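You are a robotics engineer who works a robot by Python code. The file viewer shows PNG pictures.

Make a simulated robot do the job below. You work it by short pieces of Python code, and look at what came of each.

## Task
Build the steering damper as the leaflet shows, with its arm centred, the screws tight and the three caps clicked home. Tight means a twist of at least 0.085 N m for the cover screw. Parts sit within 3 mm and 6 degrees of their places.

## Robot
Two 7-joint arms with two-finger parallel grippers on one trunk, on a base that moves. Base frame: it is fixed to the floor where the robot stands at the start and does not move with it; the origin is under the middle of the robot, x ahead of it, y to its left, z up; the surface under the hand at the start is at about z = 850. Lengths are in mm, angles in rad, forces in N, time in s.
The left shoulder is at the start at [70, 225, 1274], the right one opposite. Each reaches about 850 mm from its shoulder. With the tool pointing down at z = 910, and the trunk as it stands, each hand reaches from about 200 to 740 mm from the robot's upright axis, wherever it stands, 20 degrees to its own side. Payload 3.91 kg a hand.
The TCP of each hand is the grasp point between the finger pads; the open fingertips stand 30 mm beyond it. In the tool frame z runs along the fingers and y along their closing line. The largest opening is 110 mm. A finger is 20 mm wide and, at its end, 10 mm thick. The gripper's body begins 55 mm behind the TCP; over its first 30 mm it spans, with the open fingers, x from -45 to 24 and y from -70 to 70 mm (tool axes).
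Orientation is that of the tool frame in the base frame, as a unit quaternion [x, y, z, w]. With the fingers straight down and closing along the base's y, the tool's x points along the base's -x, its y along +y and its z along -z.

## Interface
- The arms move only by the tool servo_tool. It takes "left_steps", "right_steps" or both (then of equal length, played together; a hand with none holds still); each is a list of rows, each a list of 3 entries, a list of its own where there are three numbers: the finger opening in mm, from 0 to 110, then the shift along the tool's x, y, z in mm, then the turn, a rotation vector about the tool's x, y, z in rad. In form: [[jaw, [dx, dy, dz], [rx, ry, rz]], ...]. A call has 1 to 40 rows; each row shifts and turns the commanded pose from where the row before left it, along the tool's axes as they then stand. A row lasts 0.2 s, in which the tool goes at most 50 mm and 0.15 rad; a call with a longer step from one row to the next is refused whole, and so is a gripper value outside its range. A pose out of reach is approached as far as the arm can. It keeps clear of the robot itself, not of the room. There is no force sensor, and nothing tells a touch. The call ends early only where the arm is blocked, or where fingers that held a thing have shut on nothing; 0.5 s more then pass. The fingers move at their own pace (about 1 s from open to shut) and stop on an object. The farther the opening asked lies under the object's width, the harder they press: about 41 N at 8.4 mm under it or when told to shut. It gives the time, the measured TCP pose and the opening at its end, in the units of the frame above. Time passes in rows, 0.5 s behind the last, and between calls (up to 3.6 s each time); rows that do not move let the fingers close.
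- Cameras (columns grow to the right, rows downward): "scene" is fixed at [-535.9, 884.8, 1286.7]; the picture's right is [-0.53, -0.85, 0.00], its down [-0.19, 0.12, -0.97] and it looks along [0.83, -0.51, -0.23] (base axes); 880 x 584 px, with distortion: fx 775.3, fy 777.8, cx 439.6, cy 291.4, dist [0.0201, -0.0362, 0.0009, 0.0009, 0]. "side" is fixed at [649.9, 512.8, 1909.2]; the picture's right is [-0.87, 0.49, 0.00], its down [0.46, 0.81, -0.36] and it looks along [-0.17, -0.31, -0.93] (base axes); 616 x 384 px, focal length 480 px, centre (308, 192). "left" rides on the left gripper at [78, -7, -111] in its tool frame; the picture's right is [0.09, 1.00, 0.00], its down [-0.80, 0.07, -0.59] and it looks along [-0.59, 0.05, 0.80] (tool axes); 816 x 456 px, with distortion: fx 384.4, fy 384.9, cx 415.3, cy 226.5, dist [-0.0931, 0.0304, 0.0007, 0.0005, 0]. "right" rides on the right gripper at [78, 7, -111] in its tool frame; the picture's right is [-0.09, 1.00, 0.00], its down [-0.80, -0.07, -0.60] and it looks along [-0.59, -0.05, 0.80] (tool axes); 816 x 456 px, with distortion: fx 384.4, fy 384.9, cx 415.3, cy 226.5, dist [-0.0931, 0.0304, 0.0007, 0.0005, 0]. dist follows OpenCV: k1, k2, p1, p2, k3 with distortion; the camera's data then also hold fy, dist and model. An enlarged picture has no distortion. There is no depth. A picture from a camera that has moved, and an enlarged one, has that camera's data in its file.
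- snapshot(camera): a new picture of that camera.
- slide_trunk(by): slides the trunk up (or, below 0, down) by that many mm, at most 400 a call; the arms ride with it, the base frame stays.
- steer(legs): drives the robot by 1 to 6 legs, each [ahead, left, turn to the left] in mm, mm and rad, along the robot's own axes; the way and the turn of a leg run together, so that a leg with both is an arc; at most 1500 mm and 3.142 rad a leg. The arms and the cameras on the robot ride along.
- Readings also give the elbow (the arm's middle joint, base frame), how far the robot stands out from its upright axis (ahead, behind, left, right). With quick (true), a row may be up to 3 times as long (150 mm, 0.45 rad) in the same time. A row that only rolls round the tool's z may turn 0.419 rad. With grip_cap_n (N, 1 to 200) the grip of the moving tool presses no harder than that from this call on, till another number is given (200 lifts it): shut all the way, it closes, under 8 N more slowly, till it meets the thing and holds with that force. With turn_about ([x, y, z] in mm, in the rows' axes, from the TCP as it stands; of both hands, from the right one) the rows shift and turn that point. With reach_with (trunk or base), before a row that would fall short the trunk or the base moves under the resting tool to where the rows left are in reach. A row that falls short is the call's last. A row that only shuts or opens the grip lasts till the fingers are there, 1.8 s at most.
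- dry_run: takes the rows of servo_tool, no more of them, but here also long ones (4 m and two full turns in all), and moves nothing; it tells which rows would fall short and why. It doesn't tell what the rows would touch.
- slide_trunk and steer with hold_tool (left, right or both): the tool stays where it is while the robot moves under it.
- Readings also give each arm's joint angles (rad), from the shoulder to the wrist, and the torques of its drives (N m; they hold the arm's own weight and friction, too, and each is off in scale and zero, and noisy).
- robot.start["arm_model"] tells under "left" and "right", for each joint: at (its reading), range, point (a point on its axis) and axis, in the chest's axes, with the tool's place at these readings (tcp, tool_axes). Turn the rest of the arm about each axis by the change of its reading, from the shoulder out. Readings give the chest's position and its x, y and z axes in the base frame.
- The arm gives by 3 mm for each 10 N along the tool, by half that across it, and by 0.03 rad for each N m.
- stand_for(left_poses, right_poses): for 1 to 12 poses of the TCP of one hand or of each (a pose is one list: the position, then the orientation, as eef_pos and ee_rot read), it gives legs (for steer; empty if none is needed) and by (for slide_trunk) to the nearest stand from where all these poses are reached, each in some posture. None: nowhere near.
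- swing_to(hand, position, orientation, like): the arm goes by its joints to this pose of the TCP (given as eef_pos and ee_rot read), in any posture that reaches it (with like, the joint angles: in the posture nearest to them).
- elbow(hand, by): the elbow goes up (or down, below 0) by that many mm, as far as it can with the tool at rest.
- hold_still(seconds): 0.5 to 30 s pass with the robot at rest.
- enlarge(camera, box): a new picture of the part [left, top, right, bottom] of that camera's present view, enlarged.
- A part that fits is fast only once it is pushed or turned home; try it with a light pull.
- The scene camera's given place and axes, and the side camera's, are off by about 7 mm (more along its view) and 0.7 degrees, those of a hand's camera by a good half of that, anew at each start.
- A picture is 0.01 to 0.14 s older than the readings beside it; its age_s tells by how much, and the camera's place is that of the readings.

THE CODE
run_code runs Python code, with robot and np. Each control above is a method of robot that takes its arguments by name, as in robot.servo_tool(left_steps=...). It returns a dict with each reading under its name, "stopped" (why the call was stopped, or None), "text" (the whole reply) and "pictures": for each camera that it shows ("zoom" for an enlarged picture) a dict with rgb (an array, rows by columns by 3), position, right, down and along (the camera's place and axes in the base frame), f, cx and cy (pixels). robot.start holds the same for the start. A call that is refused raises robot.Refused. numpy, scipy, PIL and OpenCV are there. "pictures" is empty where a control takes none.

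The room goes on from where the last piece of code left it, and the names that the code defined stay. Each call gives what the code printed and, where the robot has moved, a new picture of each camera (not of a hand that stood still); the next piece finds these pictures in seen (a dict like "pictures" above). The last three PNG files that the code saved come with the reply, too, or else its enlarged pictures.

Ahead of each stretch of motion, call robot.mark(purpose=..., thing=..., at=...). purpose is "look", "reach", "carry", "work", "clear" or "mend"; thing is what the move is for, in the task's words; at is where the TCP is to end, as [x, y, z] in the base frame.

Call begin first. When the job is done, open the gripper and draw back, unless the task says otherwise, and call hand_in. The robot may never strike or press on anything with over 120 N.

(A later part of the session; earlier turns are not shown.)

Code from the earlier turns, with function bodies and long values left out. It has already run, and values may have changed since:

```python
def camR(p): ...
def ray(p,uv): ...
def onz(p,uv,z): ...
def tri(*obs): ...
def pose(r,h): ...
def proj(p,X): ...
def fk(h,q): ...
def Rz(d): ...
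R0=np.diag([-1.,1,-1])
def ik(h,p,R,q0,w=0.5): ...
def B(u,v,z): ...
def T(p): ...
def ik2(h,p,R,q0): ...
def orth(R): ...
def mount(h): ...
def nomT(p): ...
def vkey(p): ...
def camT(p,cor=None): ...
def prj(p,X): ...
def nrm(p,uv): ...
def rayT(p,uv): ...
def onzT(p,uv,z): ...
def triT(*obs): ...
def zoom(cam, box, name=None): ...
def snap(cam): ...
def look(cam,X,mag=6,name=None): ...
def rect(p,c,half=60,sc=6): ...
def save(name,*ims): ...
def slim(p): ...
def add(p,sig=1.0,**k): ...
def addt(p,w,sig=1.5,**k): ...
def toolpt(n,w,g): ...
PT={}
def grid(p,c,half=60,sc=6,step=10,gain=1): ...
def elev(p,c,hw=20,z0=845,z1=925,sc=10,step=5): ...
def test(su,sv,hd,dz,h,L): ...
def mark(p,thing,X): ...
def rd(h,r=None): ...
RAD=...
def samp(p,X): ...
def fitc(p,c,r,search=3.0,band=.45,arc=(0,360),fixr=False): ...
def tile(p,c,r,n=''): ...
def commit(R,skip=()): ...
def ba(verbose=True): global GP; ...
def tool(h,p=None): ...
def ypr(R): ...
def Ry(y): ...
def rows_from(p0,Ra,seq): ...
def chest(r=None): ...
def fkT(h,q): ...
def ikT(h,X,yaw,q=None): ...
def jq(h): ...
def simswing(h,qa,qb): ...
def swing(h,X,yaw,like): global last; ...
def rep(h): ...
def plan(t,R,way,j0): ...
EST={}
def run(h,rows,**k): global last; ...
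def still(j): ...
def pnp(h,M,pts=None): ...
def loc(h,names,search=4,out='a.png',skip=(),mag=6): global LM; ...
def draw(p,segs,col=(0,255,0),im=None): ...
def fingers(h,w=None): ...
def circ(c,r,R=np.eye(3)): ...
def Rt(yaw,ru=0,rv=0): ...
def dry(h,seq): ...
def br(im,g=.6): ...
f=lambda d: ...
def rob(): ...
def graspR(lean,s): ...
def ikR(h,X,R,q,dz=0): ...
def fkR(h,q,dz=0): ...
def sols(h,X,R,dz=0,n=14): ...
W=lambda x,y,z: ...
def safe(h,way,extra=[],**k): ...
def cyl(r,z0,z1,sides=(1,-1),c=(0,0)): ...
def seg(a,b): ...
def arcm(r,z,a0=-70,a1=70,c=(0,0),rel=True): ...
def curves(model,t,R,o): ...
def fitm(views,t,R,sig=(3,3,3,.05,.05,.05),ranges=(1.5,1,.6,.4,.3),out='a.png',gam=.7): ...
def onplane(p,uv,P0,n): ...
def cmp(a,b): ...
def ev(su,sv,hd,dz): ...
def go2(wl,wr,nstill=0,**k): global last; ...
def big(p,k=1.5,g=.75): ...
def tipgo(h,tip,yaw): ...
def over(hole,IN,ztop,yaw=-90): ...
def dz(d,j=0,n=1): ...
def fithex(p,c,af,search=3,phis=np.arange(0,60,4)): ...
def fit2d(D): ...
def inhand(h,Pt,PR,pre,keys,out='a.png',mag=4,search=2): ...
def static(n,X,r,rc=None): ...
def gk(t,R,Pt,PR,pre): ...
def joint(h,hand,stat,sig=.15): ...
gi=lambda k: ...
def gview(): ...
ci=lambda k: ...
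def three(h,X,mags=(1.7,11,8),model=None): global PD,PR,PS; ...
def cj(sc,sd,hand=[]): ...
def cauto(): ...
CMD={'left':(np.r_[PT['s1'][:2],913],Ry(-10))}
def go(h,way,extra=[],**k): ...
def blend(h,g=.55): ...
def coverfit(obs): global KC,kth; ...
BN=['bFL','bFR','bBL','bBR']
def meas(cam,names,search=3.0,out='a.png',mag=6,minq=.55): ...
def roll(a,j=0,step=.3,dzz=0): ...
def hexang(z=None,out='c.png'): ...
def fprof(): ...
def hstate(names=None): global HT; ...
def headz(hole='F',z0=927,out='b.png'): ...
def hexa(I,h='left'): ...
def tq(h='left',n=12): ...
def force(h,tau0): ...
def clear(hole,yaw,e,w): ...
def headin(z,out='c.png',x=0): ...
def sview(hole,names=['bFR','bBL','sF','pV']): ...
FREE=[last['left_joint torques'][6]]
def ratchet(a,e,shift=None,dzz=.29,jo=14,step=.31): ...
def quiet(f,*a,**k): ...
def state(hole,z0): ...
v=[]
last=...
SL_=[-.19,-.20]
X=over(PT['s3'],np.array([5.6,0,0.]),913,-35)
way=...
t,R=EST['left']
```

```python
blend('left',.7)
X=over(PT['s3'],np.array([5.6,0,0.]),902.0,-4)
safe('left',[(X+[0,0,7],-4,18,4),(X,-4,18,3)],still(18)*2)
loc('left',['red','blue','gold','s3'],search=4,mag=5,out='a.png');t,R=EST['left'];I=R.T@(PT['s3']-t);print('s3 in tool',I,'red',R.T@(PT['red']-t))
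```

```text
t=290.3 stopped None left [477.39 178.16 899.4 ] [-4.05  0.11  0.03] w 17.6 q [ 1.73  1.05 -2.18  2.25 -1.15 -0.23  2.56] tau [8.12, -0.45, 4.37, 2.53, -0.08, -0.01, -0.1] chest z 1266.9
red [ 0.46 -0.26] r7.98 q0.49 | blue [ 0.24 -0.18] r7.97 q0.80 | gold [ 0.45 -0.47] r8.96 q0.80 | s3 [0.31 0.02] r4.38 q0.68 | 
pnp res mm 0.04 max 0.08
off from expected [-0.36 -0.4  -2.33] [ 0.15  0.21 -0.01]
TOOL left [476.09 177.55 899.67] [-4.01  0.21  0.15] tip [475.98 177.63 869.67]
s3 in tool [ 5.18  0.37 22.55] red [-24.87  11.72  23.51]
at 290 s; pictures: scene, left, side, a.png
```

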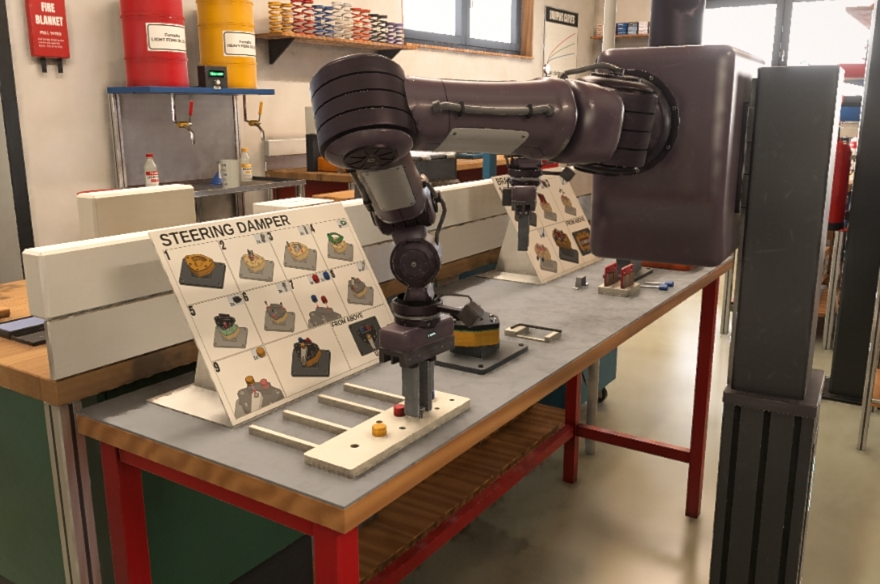

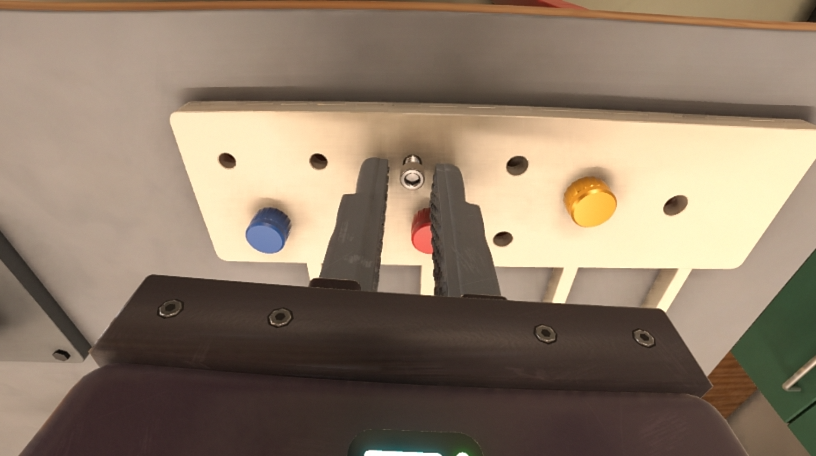

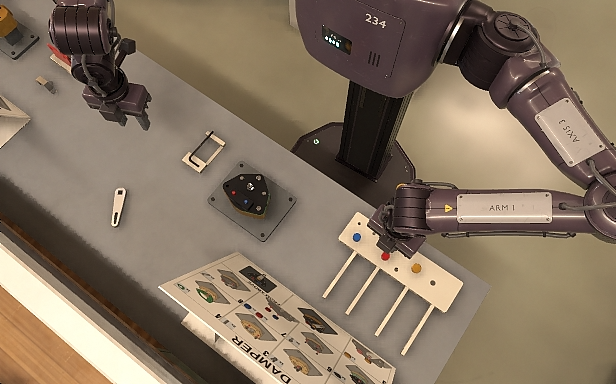

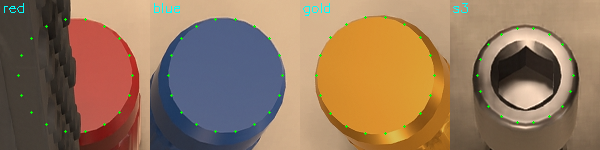

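```python
run('left',still(0))
SIN=headin(I[2],x=I[0]);assert 7.5<last['left_gripper_width']<10
t,R=EST['left'];CMD['left']=EST['left']
tg=PT['hSR']+[-.7,.1,0]
Xh=over(tg,SIN,946,-40)
mark('carry','third cover screw',over(PT['hSR'],SIN,929.7,-40))
way=[(t+[0,0,14],R,0,7),(t+[8,-22,44],-9,0,25,20),((545,-50,1003),-28,0,42,30),(Xh+[-5,14,36],-38,0,34,14),(Xh+[0,0,14],-40,0,16),(Xh,-40,0,7)]
safe('left',way,still(0)*2)
PT['sSL']=np.r_[PT['hSL'][:2],925.6];RAD['sSL']=4.45
loc('left',BN+['pV'],search=5,mag=5,out='a.png')
SIN=headin(SIN[2],x=SIN[0],out=None)
t,R=EST['left'];top=t+R@SIN;print('top - housing hole',top-PT['hSR'])
M=meas('left',['kSR','kB','kR'],2,'c.png',6)
ps=look('scene',PT['kSR']+[0,0,8],22);pl=big(look('left',PT['kSR']+[0,0,8],6),1,.6)
save('b.png',*[draw(p,curves([cyl(3,-21,-6),arcm(4.41,0,0,350)],top,R@R0,camT(p)[0])+[circ(np.r_[PT['hSR'][:2],919.6],3.75)]) for p in(ps,pl)])
```

```text
t=291.1 stopped None left [477.31 179.19 898.8 ] [-4.05  0.22  0.06] w 8.3 q [ 1.73  1.04 -2.18  2.25 -1.15 -0.23  2.56] tau [8.03, -0.35, 4.33, 2.16, -0.02, -0.05, -0.08] chest z 1266.9
head in tool [ 5.96 -0.06 22.55] r 4.52 q 0.49
t=296.0 stopped None left [ 594.81 -182.61  970.2 ] [-40.07  -0.35  -0.09] w 8.3 q [ 1.81 -0.25 -1.95  1.37 -1.18  0.3   2.43] tau [11.55, 1.86, 4.73, -3.73, -0.05, 0.09, -0.09] chest z 1267.9
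bFR [ 0.31 -1.2 ] r4.37 q0.81 | bBL [ 0.3  -1.13] r4.39 q0.70 | bBR [5.26 1.69] r4.37 q0.33 | pV [-4.62 -3.31] r1.99 q0.36 | 
pnp res mm 0.002 max 0.0
off from expected [-1.31  1.95  2.22] [ 0.03 -0.33 -0.18]
TOOL left [ 593.19 -182.99  970.77] [-40.18  -0.33   0.03] tip [ 593.36 -182.98  940.77]
head in tool [ 6.11 -0.31 22.55] r 4.52 q 0.67
top - housing hole [-2.14  1.98 39.82]
kSR [-0.29 -0.24] r3.63 q0.66 | kB [-0.42 -0.23] r2.51 q0.99 | kR [-0.29 -0.17] r2.51 q0.93 |
at 296 s; pictures: scene, left, side, a.png, c.png, b.png
```

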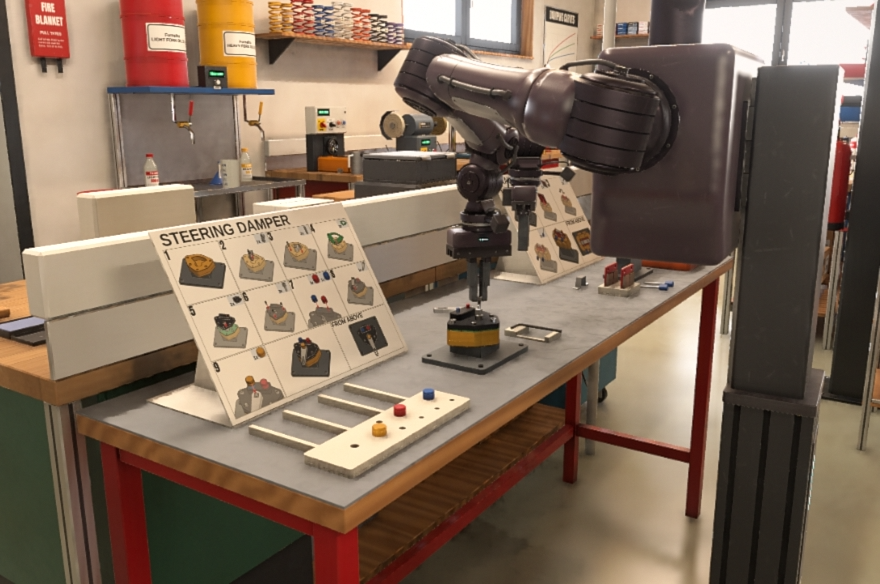

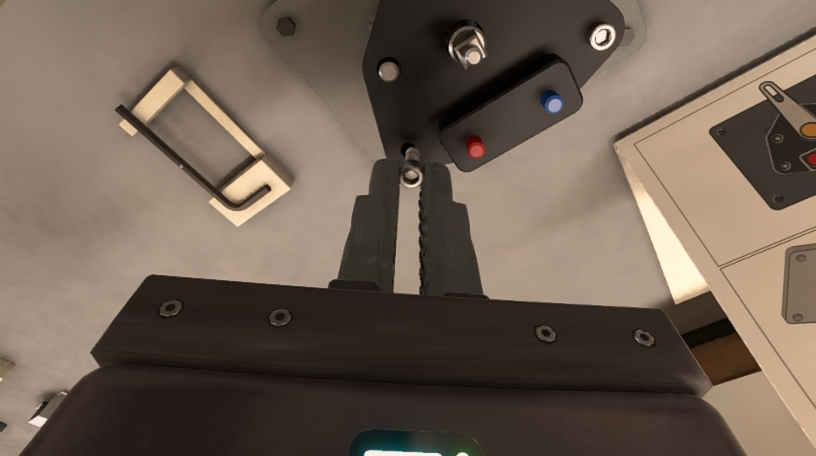

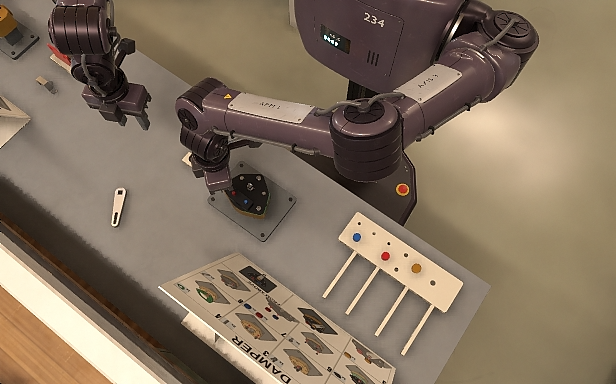

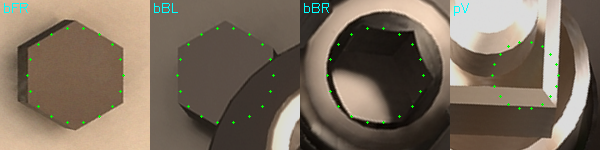

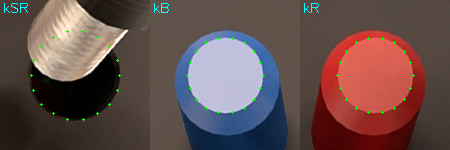

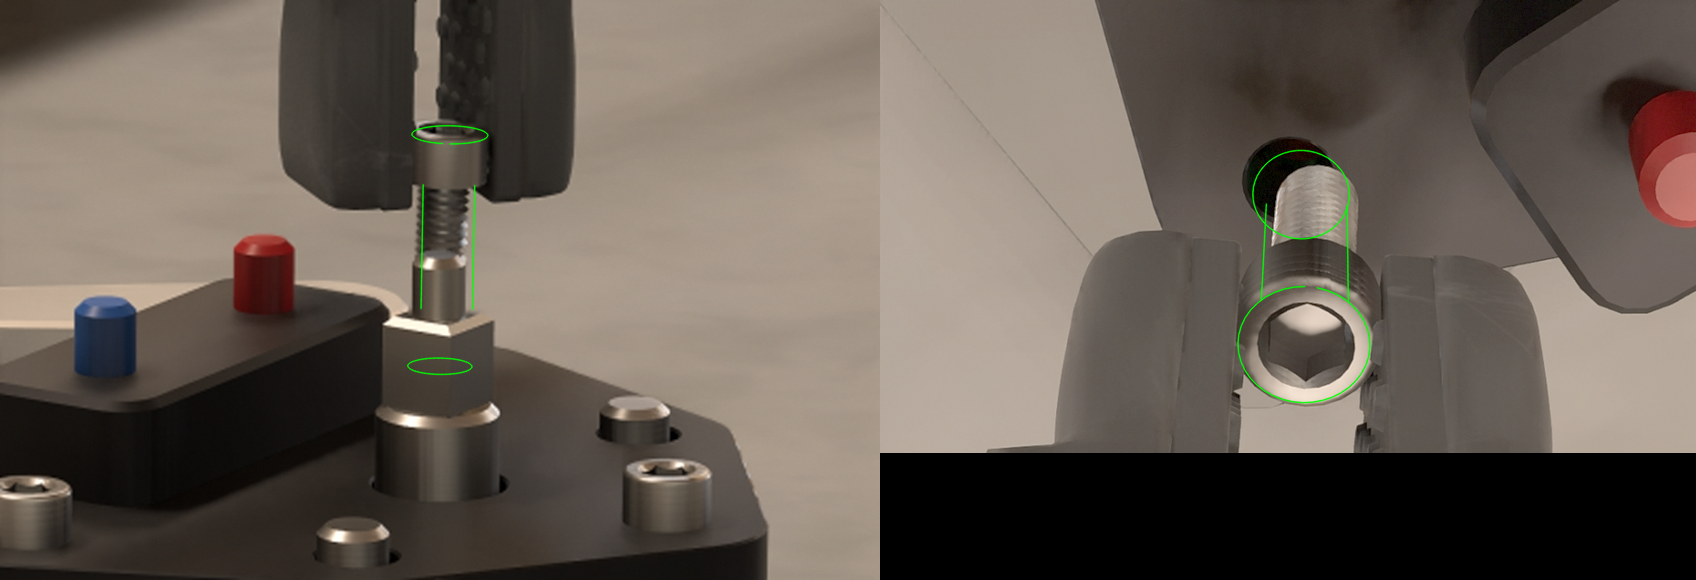

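```python
loc('left',['bFR','bBL','pV','sSL'],search=1.5,mag=6,out='a.png')
M=meas('left',['kB','kR'],2,None,6)
loc('right',['bFR','bBR','pV'],search=1.5,mag=6,out=None);Mr=meas('right',['kSR','kR','kB'],1.5,None,6)
t,R=EST['left'];top=t+R@SIN
pr=big(look('right',PT['kSR']+[0,0,12],9),1.5,.6)
save('b.png',draw(pr,curves([cyl(3,-21,-6),cyl(5,-6,-.6),arcm(4.41,0,0,350)],top,R@R0,camT(pr)[0])+[circ(PT['kSR'],3.75)]))
pl=big(look('left',PT['kSR']+[0,0,12],7),1.5,.6)
save('c.png',draw(pl,curves([cyl(3,-21,-6),cyl(5,-6,-.6),arcm(4.41,0,0,350)],top,R@R0,camT(pl)[0])+[circ(PT['kSR'],3.75)]))
```

```text
bFR [0. 0.] r4.37 q0.91 | bBL [0. 0.] r4.38 q0.69 | pV [-0.35 -0.05] r2.02 q0.93 | sSL [-0.17 -0.17] r4.43 q0.90 | 
pnp res mm 0.051 max 0.1
off from expected [0.31 0.12 0.07] [-0.03  0.15 -0.01]
TOOL left [ 593.5  -182.88  970.84] [-40.19  -0.18   0.  ] tip [ 593.59 -182.88  940.84]
kB [-0.16 -0.13] r2.51 q0.99 | kR [-0.05 -0.08] r2.51 q0.92 | 
bFR [1.17 0.69] r4.36 q0.85 | bBR [1.04 0.76] r4.39 q0.83 | 
pnp res mm 0.006 max 0.01
off from expected [-0.68 -0.39  0.08] [ 0.1  -0.11 -0.1 ]
TOOL right [ 612.97 -398.52 1033.76] [24.95 -0.26  0.06] tip [ 613.11 -398.48 1003.76]
kSR [0.02 0.  ] r3.75 q0.54 | kR [ 1.18 -1.49] r2.44 q0.39 | kB [ 1.46 -0.04] r2.57 q0.28 |
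at 296 s; pictures: a.png, b.png, c.png
```

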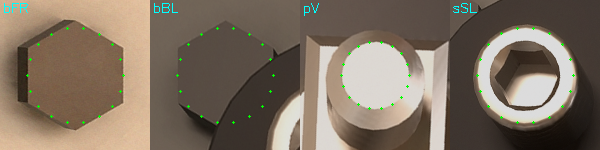

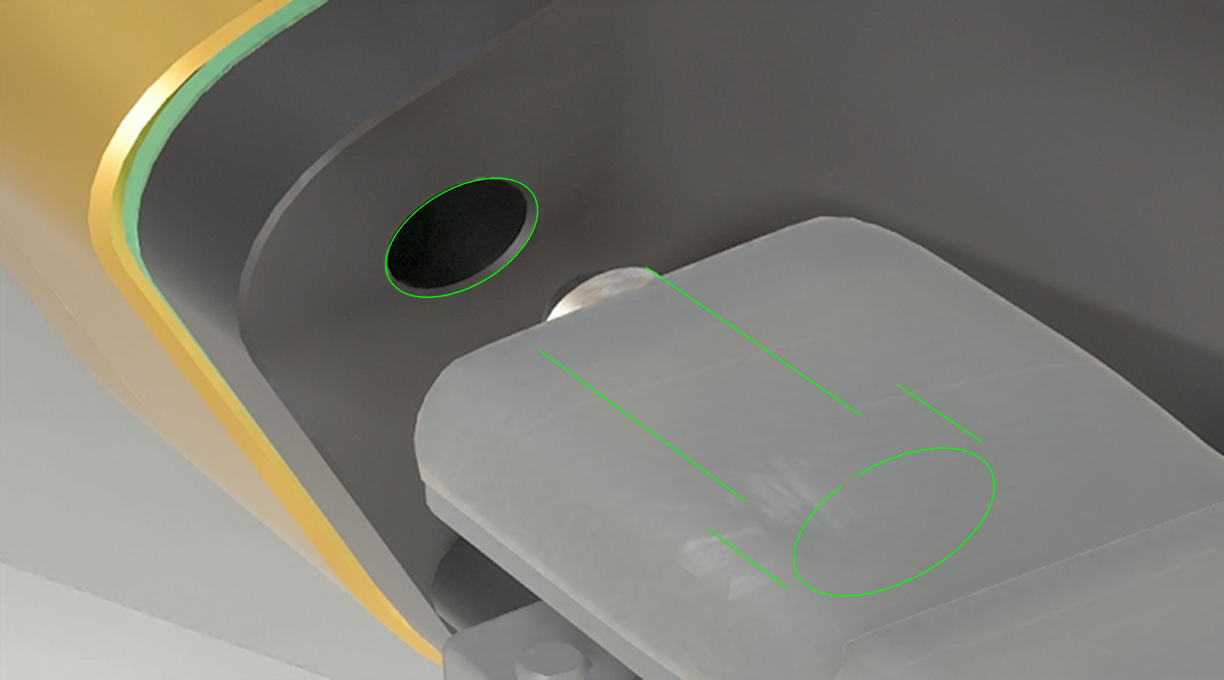

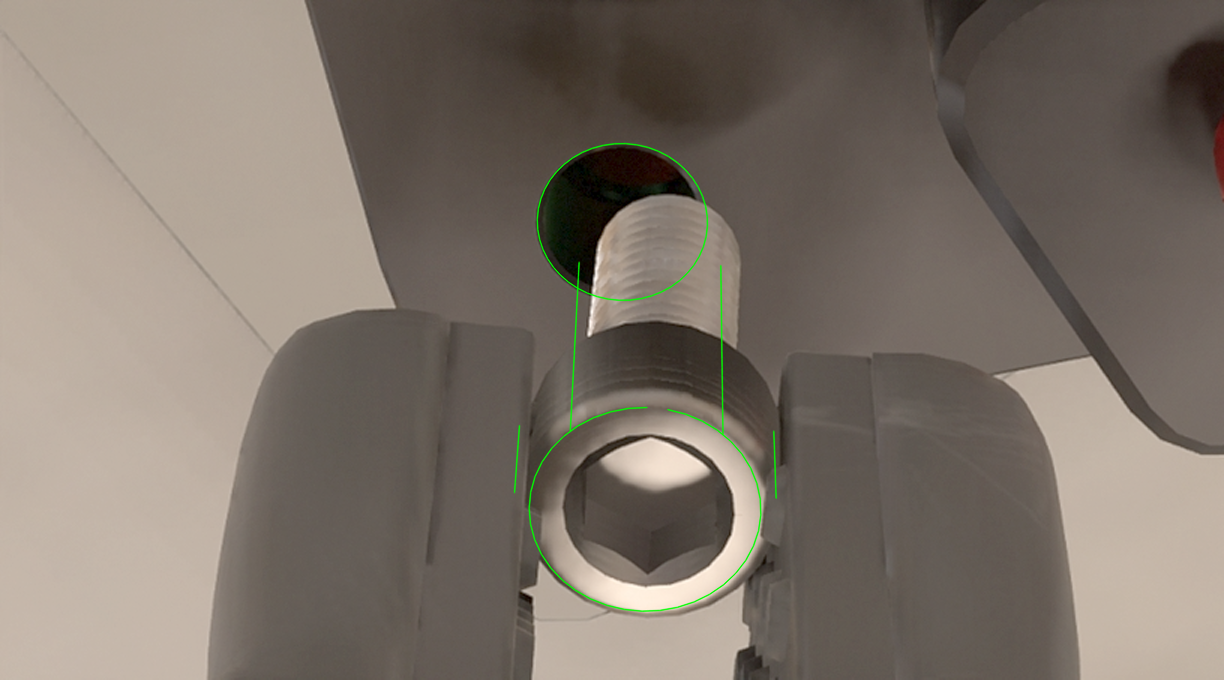

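```python
SIN=np.array([5.9,-.13,22.55]);TIP=np.array([5.8,.42,45.])
def sview2():
    loc('left',['bFR','pV','sSL','kB','kR'],search=2.2,mag=6,out='a.png');t,R=EST['left'];tip=t+R@TIP;top=t+R@SIN
    print('top',top,'tip-cover hole',tip-PT['kSR'],'tip-housing hole',(tip-PT['hSR'])[:2],'top-housing',(top-PT['hSR'])[:2])
    pr=big(look('right',PT['kSR']+[0,0,6],9),1,.6);pl=big(look('left',PT['kSR']+[0,0,10],7),1,.6)
    save('b.png',*[draw(p,[circ(tip+[0,0,1],3),circ(top,4.41),circ(PT['kSR'],3.75)]) for p in(pr,pl)])
PT['pV']=PT['pV']+[-.15,0,0]
blend('left',.7)
tg=PT['hSR']+[-.85,.1,0]
safe('left',[(over(tg,TIP,921.0,-40),-40,0,2.2)],still(0)*2)
sview2()
```

```text
t=297.0 stopped None left [ 593.89 -185.05  964.6 ] [-40.07  -0.35  -0.09] w 8.3 q [ 1.8  -0.26 -1.96  1.35 -1.18  0.3   2.42] tau [11.08, 2.07, 5.08, -3.23, 0.06, 0.01, -0.03] chest z 1267.9
bFR [ 0.3  -0.64] r4.37 q0.89 | pV [ 0.13 -0.49] r2.03 q0.93 | sSL [ 0.15 -0.7 ] r4.42 q0.90 | kB [-0.07 -0.71] r2.51 q0.93 | kR [ 0.04 -0.65] r2.51 q0.90 | 
pnp res mm 0.06 max 0.11
off from expected [-0.46 -0.31  0.11] [ 0.04 -0.24 -0.17]
TOOL left [ 593.46 -185.52  966.11] [-40.17  -0.24   0.04] tip [ 593.58 -185.5   936.11]
top [ 588.96 -181.8   943.54] tip-cover hole [ 0.16 -0.31  1.3 ] tip-housing hole [-1.11 -0.16] top-housing [-1.63 -0.53]
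at 297 s; pictures: scene, left, side, a.png, b.png
```

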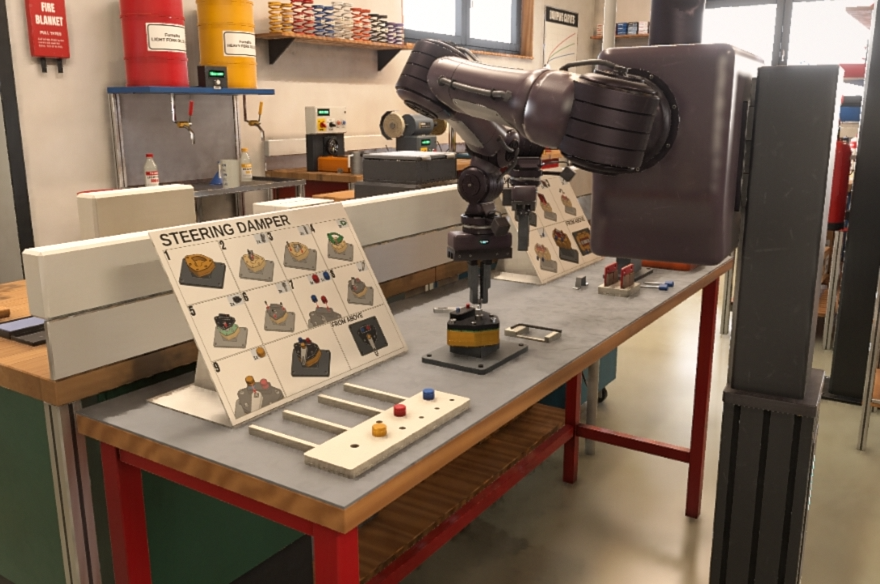

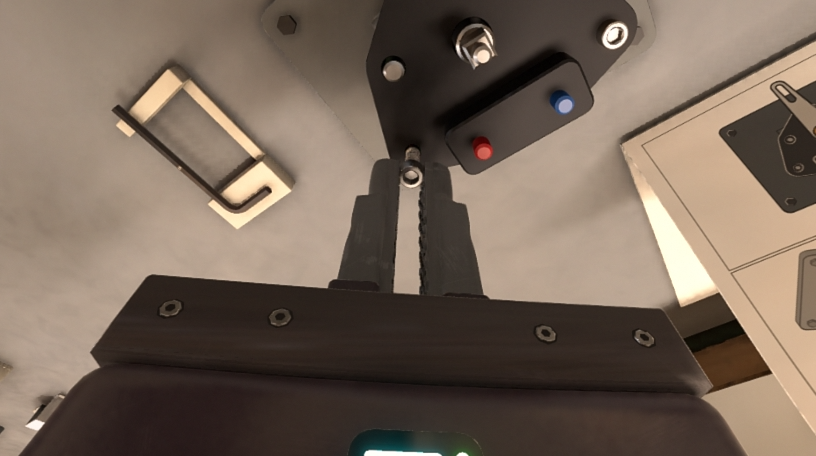

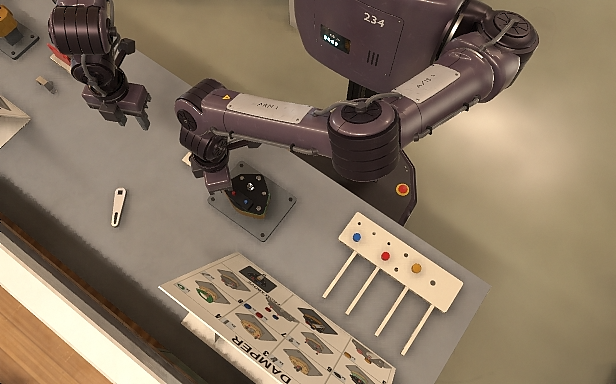

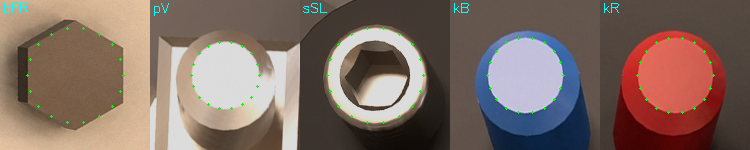

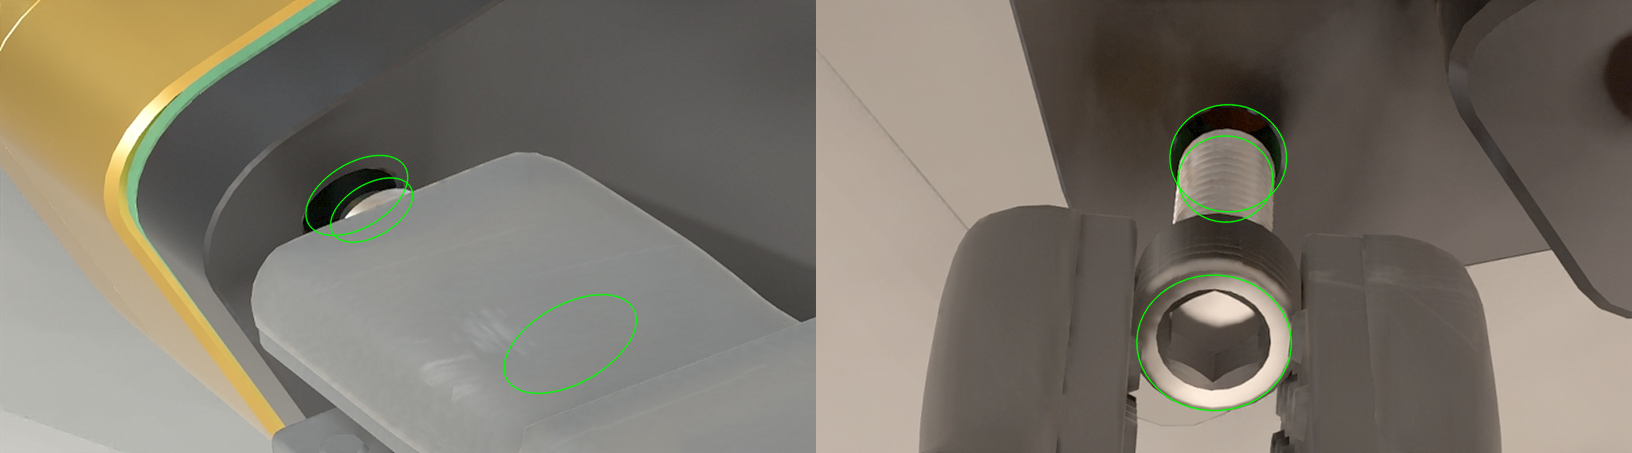

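```python
blend('left',.5)
safe('left',[(over(tg,TIP,918.0,-40),-40,0,1.5),(over(PT['hSR']+[-.7,0,0],SIN,928.8,-40),-40,0,3)],still(0)*2)
sview2();I=headin(SIN[2],x=SIN[0])
```

```text
t=299.3 stopped None left [ 596.06 -184.18  952.2 ] [-39.6   -0.04  -0.16] w 8.4 q [ 1.77 -0.26 -1.97  1.34 -1.17  0.28  2.42] tau [9.87, 0.45, 5.32, -0.9, 0.39, 1.07, 0.09] chest z 1267.9
bFR [ 0.23 -0.52] r4.36 q0.81 | pV [-0.25 -0.63] r2.01 q0.80 | sSL [-0.16 -0.85] r4.41 q0.92 | kB [-0.45 -0.86] r2.51 q0.87 | kR [-0.34 -0.77] r2.50 q0.78 | 
pnp res mm 0.065 max 0.11
off from expected [-0.48 -0.    2.45] [-0.14  0.08  0.33]
TOOL left [ 594.02 -184.96  953.8 ] [-39.67   0.08  -0.14] tip [ 593.97 -185.03  923.8 ]
top [ 589.36 -181.35  931.25] tip-cover hole [  0.43   0.07 -11.  ] tip-housing hole [-0.84  0.22] top-housing [-1.23 -0.08]
head in tool [ 5.14  0.   22.55] r 4.34 q 0.56
at 299 s; pictures: scene, left, side, a.png, b.png, c.png
```

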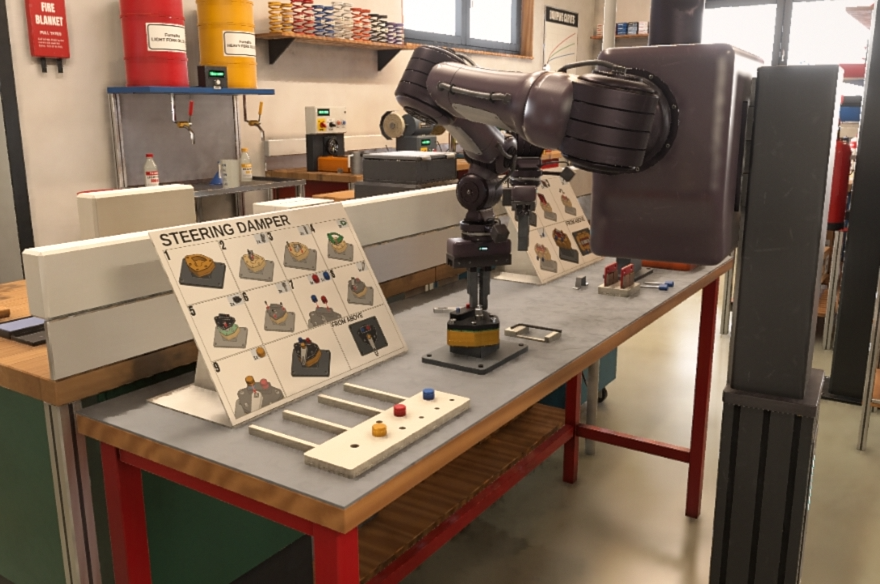

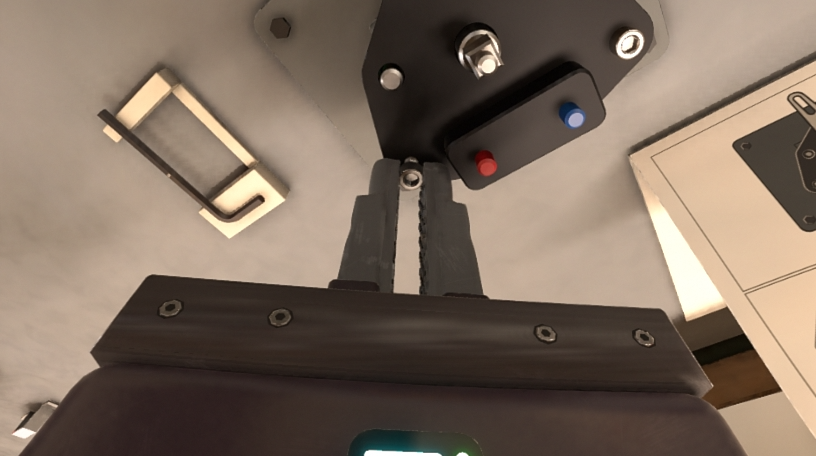

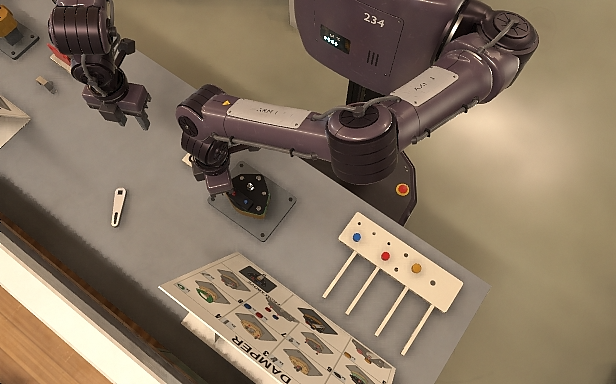

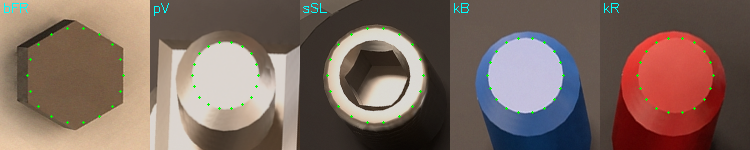

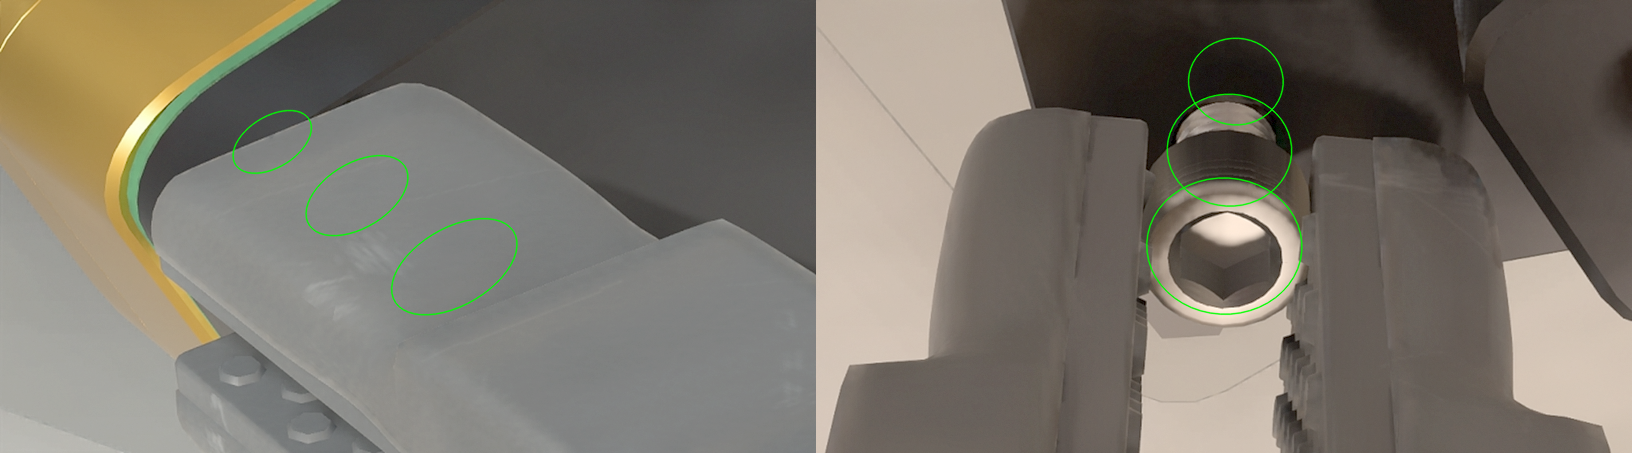

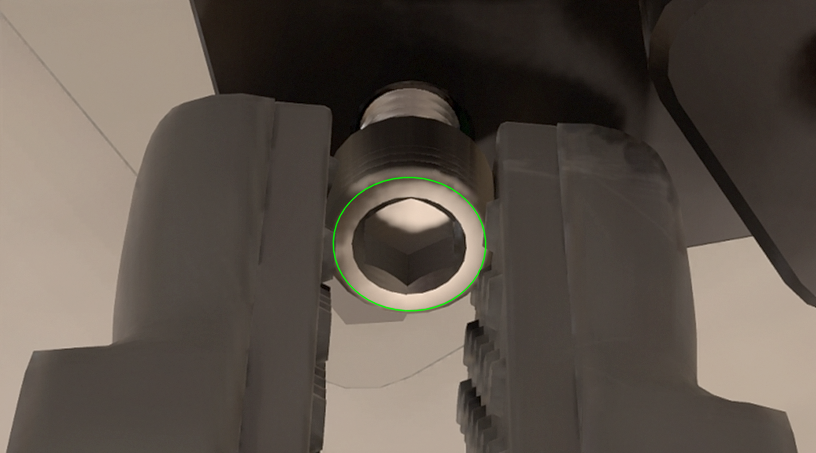

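```python
t,R=EST['left']
A_=t+R@[5.14,0,22.55];B_=t+R@[5.9,0,21.15];print(A_,B_)
ps=big(look('scene',PT['kSR']+[0,0,10],24),1.5,.6)
save('a.png',draw(ps,[circ(A_,4.41),circ(A_-[0,0,6],5)]))
pd=big(look('side',PT['kSR']+[0,0,10],12),1.5,.6);save('b.png',draw(pd,[circ(A_,4.41)]))
pr=big(look('right',PT['kSR']+[0,0,-6],7),1.5,.6);save('c.png',pr['rgb'])
pl=look('left',A_,8)
for rr in(3.2,):
    c,r,q=fitc(pl,A_,rr,1.5);print('socket rim',R.T@(c-t),r,q)
pl=look('left',PT['sSL'],8);print(fitc(pl,PT['sSL'],3.2,1.5))
```

```text
[ 590.03 -181.73  931.25] [ 589.45 -181.24  932.65]
socket rim [ 5.09 -0.   22.55] 3.2230635470750997 0.7555555555555555
(array([590.48, -91.14, 925.6 ]), np.float64(3.2617123302236615), np.float64(0.8222222222222222))
at 299 s; pictures: a.png, b.png, c.png
```

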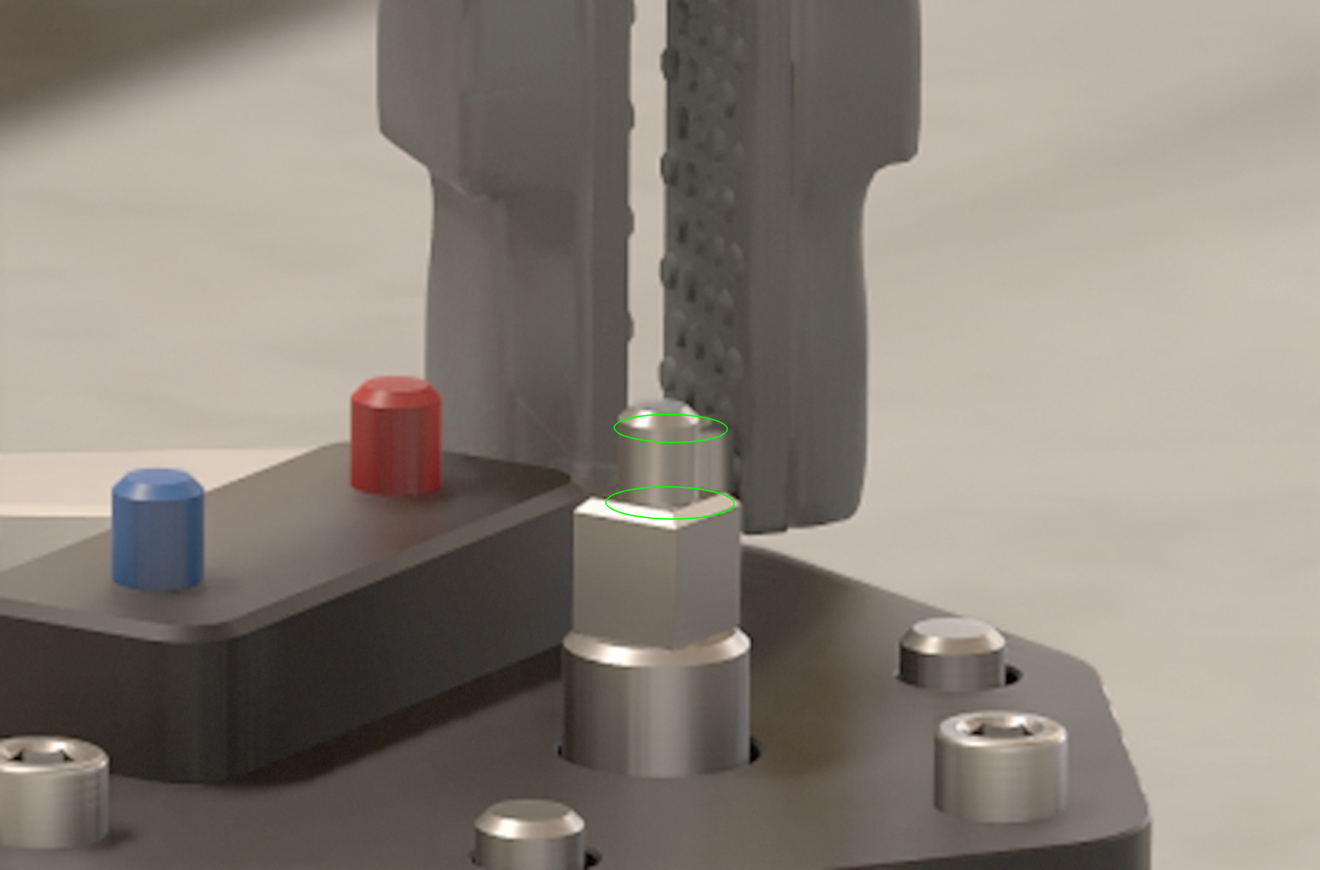

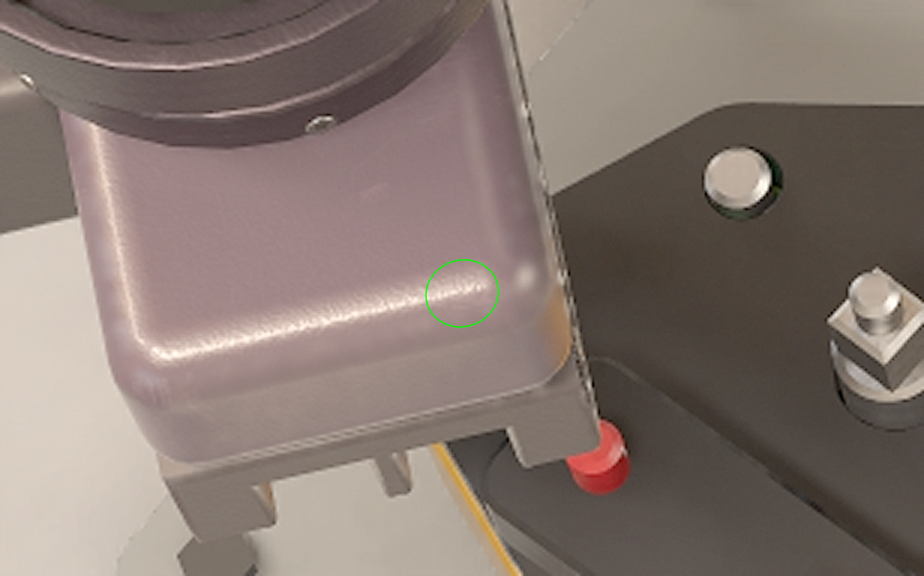

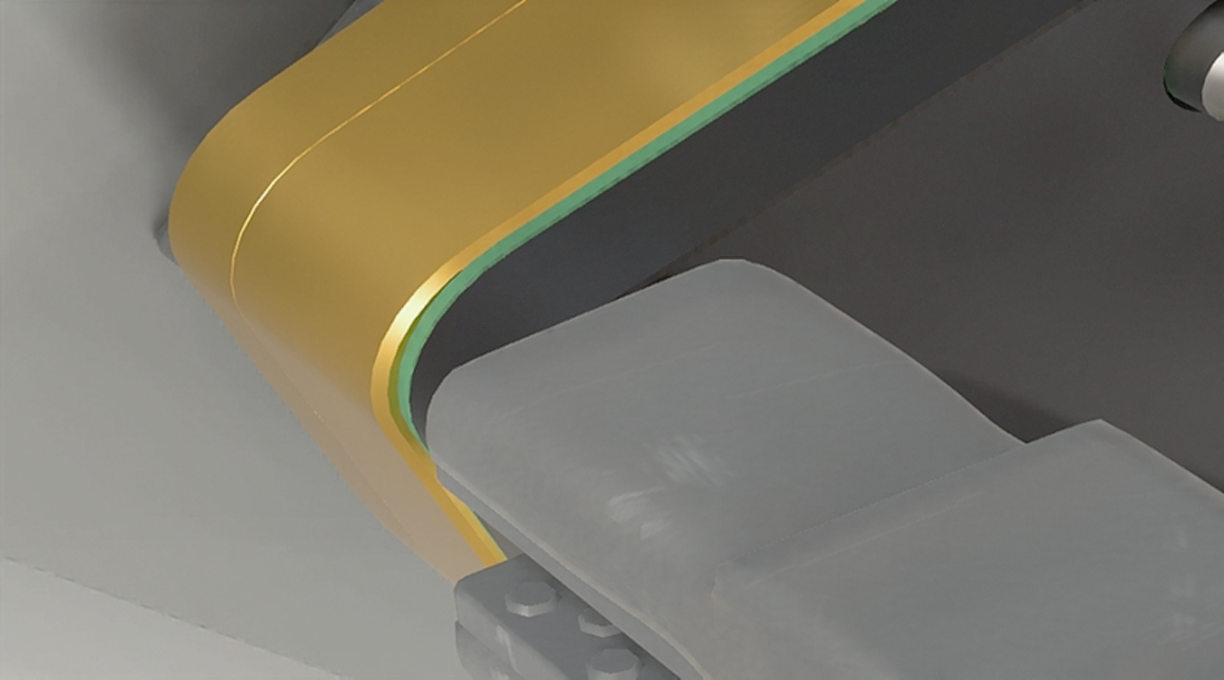

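```python
mark('work','rear right cover screw',over(PT['hSR'],SIN,929.3,-148))
s=run('left',roll(1.86,0,.27)+still(0),turn_about=[5.4,0.2,22.5]);TURN=1.86
LN=['bBL','bFL','bBR','sSL','kB','kR','pV']
loc('left',LN,search=3,mag=5,out='a.png');P=headz('SR',930)
ps=big(look('scene',PT['kSR']+[0,0,10],24),1,.6);save('c.png',draw(ps,[circ(P,4.41)]))
```

```text
t=301.1 stopped None left [ 586.65 -183.79  950.6 ] [-146.33    0.12    0.11] w 8.3 q [ 1.88 -0.3  -2.08  1.41 -1.01  0.38  0.68] tau [11.3, 2.94, 4.67, -5.67, 0.27, -0.31, -0.13] chest z 1267.6
bFL [ 0.41 -1.36] r4.35 q0.96 | bBR [ 0.18 -0.91] r4.38 q1.00 | sSL [ 0.18 -1.1 ] r4.85 q0.73 | kB [-0.39 -1.18] r2.72 q0.38 | kR [-0.1  -1.03] r2.76 q0.54 | pV [ 0.01 -0.73] r2.12 q0.63 | 
pnp res mm 0.081 max 0.17
off from expected [-8.08  0.5  -2.22] [  -0.02   -0.08 -106.73]
TOOL left [ 585.94 -184.45  951.58] [-146.39    0.09    0.06] tip [ 585.89 -184.43  921.58]
head top on axis [ 590.51 -181.16  929.82] lateral miss [-0.08  0.1 ] r 4.57 q 0.56 in tool [ 5.65 -0.18 21.76]
at 301 s; pictures: scene, left, side, a.png, b.png, c.png
```

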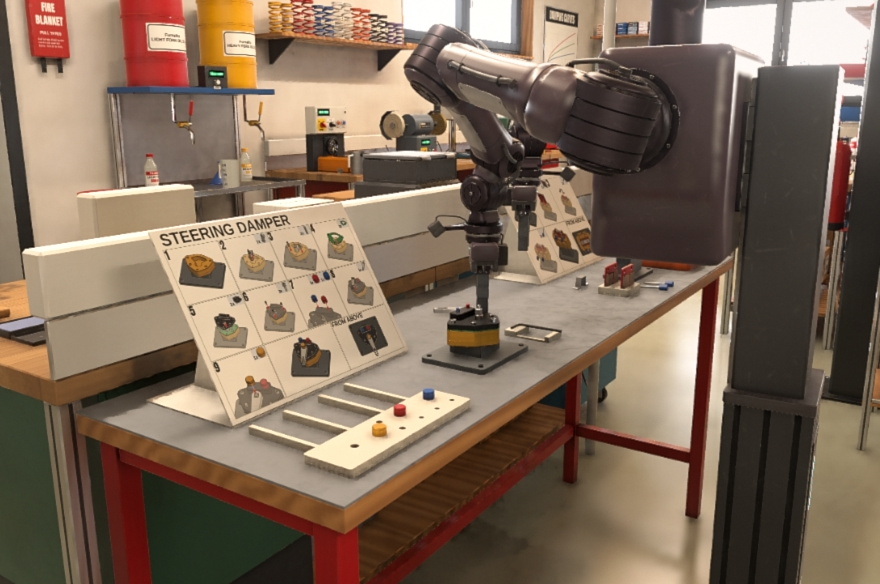

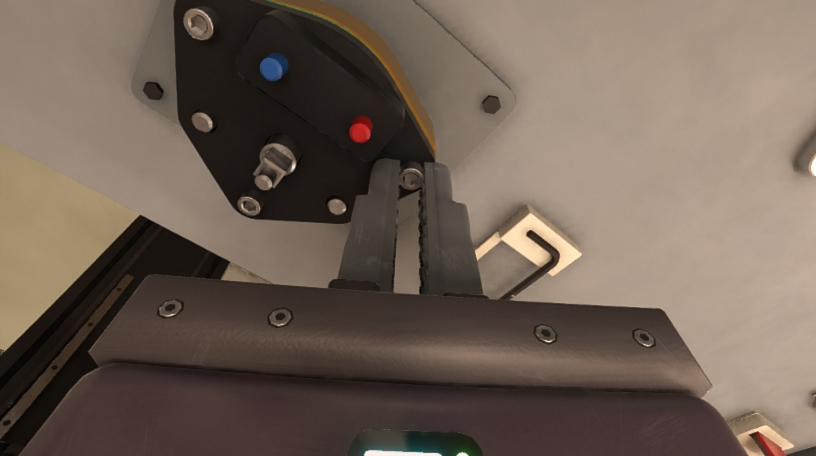

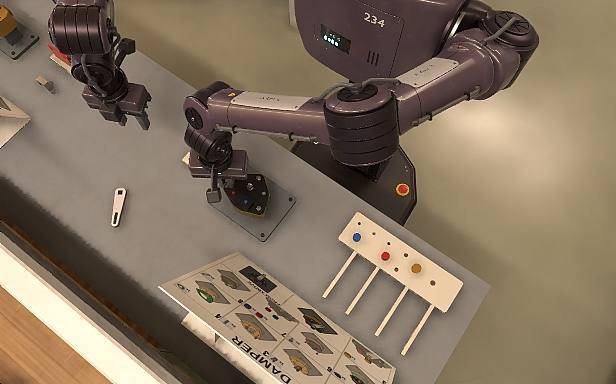

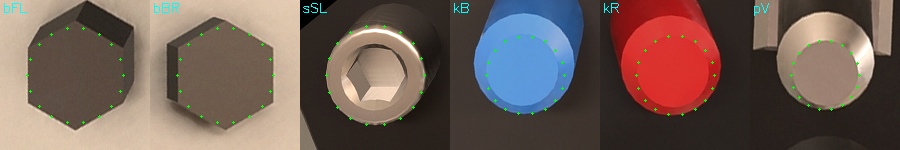

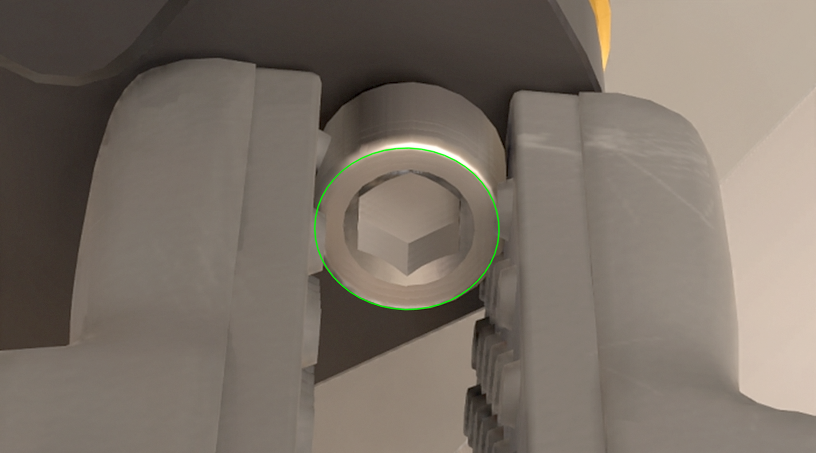

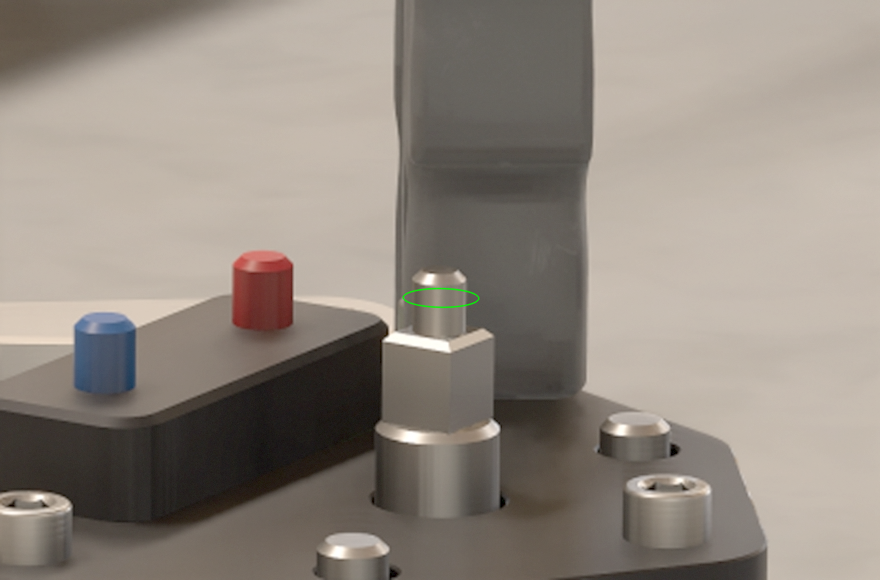

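```python
LN=['bFL','bBR','bBL']
quiet(run,'left',still(14)+roll(-1.77,14,.31,-.5)+still(0)+roll(1.83,0,.31,.1),turn_about=[5.6,0,25.5]);TURN+=1.83
FREE3=[last['left_joint torques'][6]]
P,I,a=state('SR',929.4)
for k in range(3):
    d=float(np.clip(.5*(EST['left'][0][2]-951.7),-.3,.3))
    FREE3.append(quiet(ratchet,1.83,5.6,None,d));TURN+=1.83
    P,I,a=state('SR',P[2]-.29)
    if abs(I[0]-5.7)>1.3 or last['left_gripper_width']<7.3: break
ps=look('scene',PT['kSR']+[0,0,8],22);save('c.png',br(ps['rgb'],.6))
```

```text
turn 3.7 top 929.69 TCP z 951.39 in tool [ 6.18 -0.13 21.66] yaw -150.4 hex 40 (world 10) w 8.5 tau7 -0.12
turn 5.5 top 929.54 TCP z 952.67 in tool [ 6.49 -0.13 23.1 ] yaw -150.4 hex 25 (world 55) w 8.6 tau7 -0.09
turn 7.4 top 929.20 TCP z 950.88 in tool [ 5.43 -0.16 21.68] yaw -149.8 hex 10 (world 40) w 8.4 tau7 -0.09
turn 9.2 top 929.00 TCP z 952.73 in tool [ 6.38 -0.19 23.72] yaw -150.1 hex 55 (world 25) w 8.3 tau7 -0.08
at 318 s; pictures: scene, left, side, a.png, b.png, c.png
```

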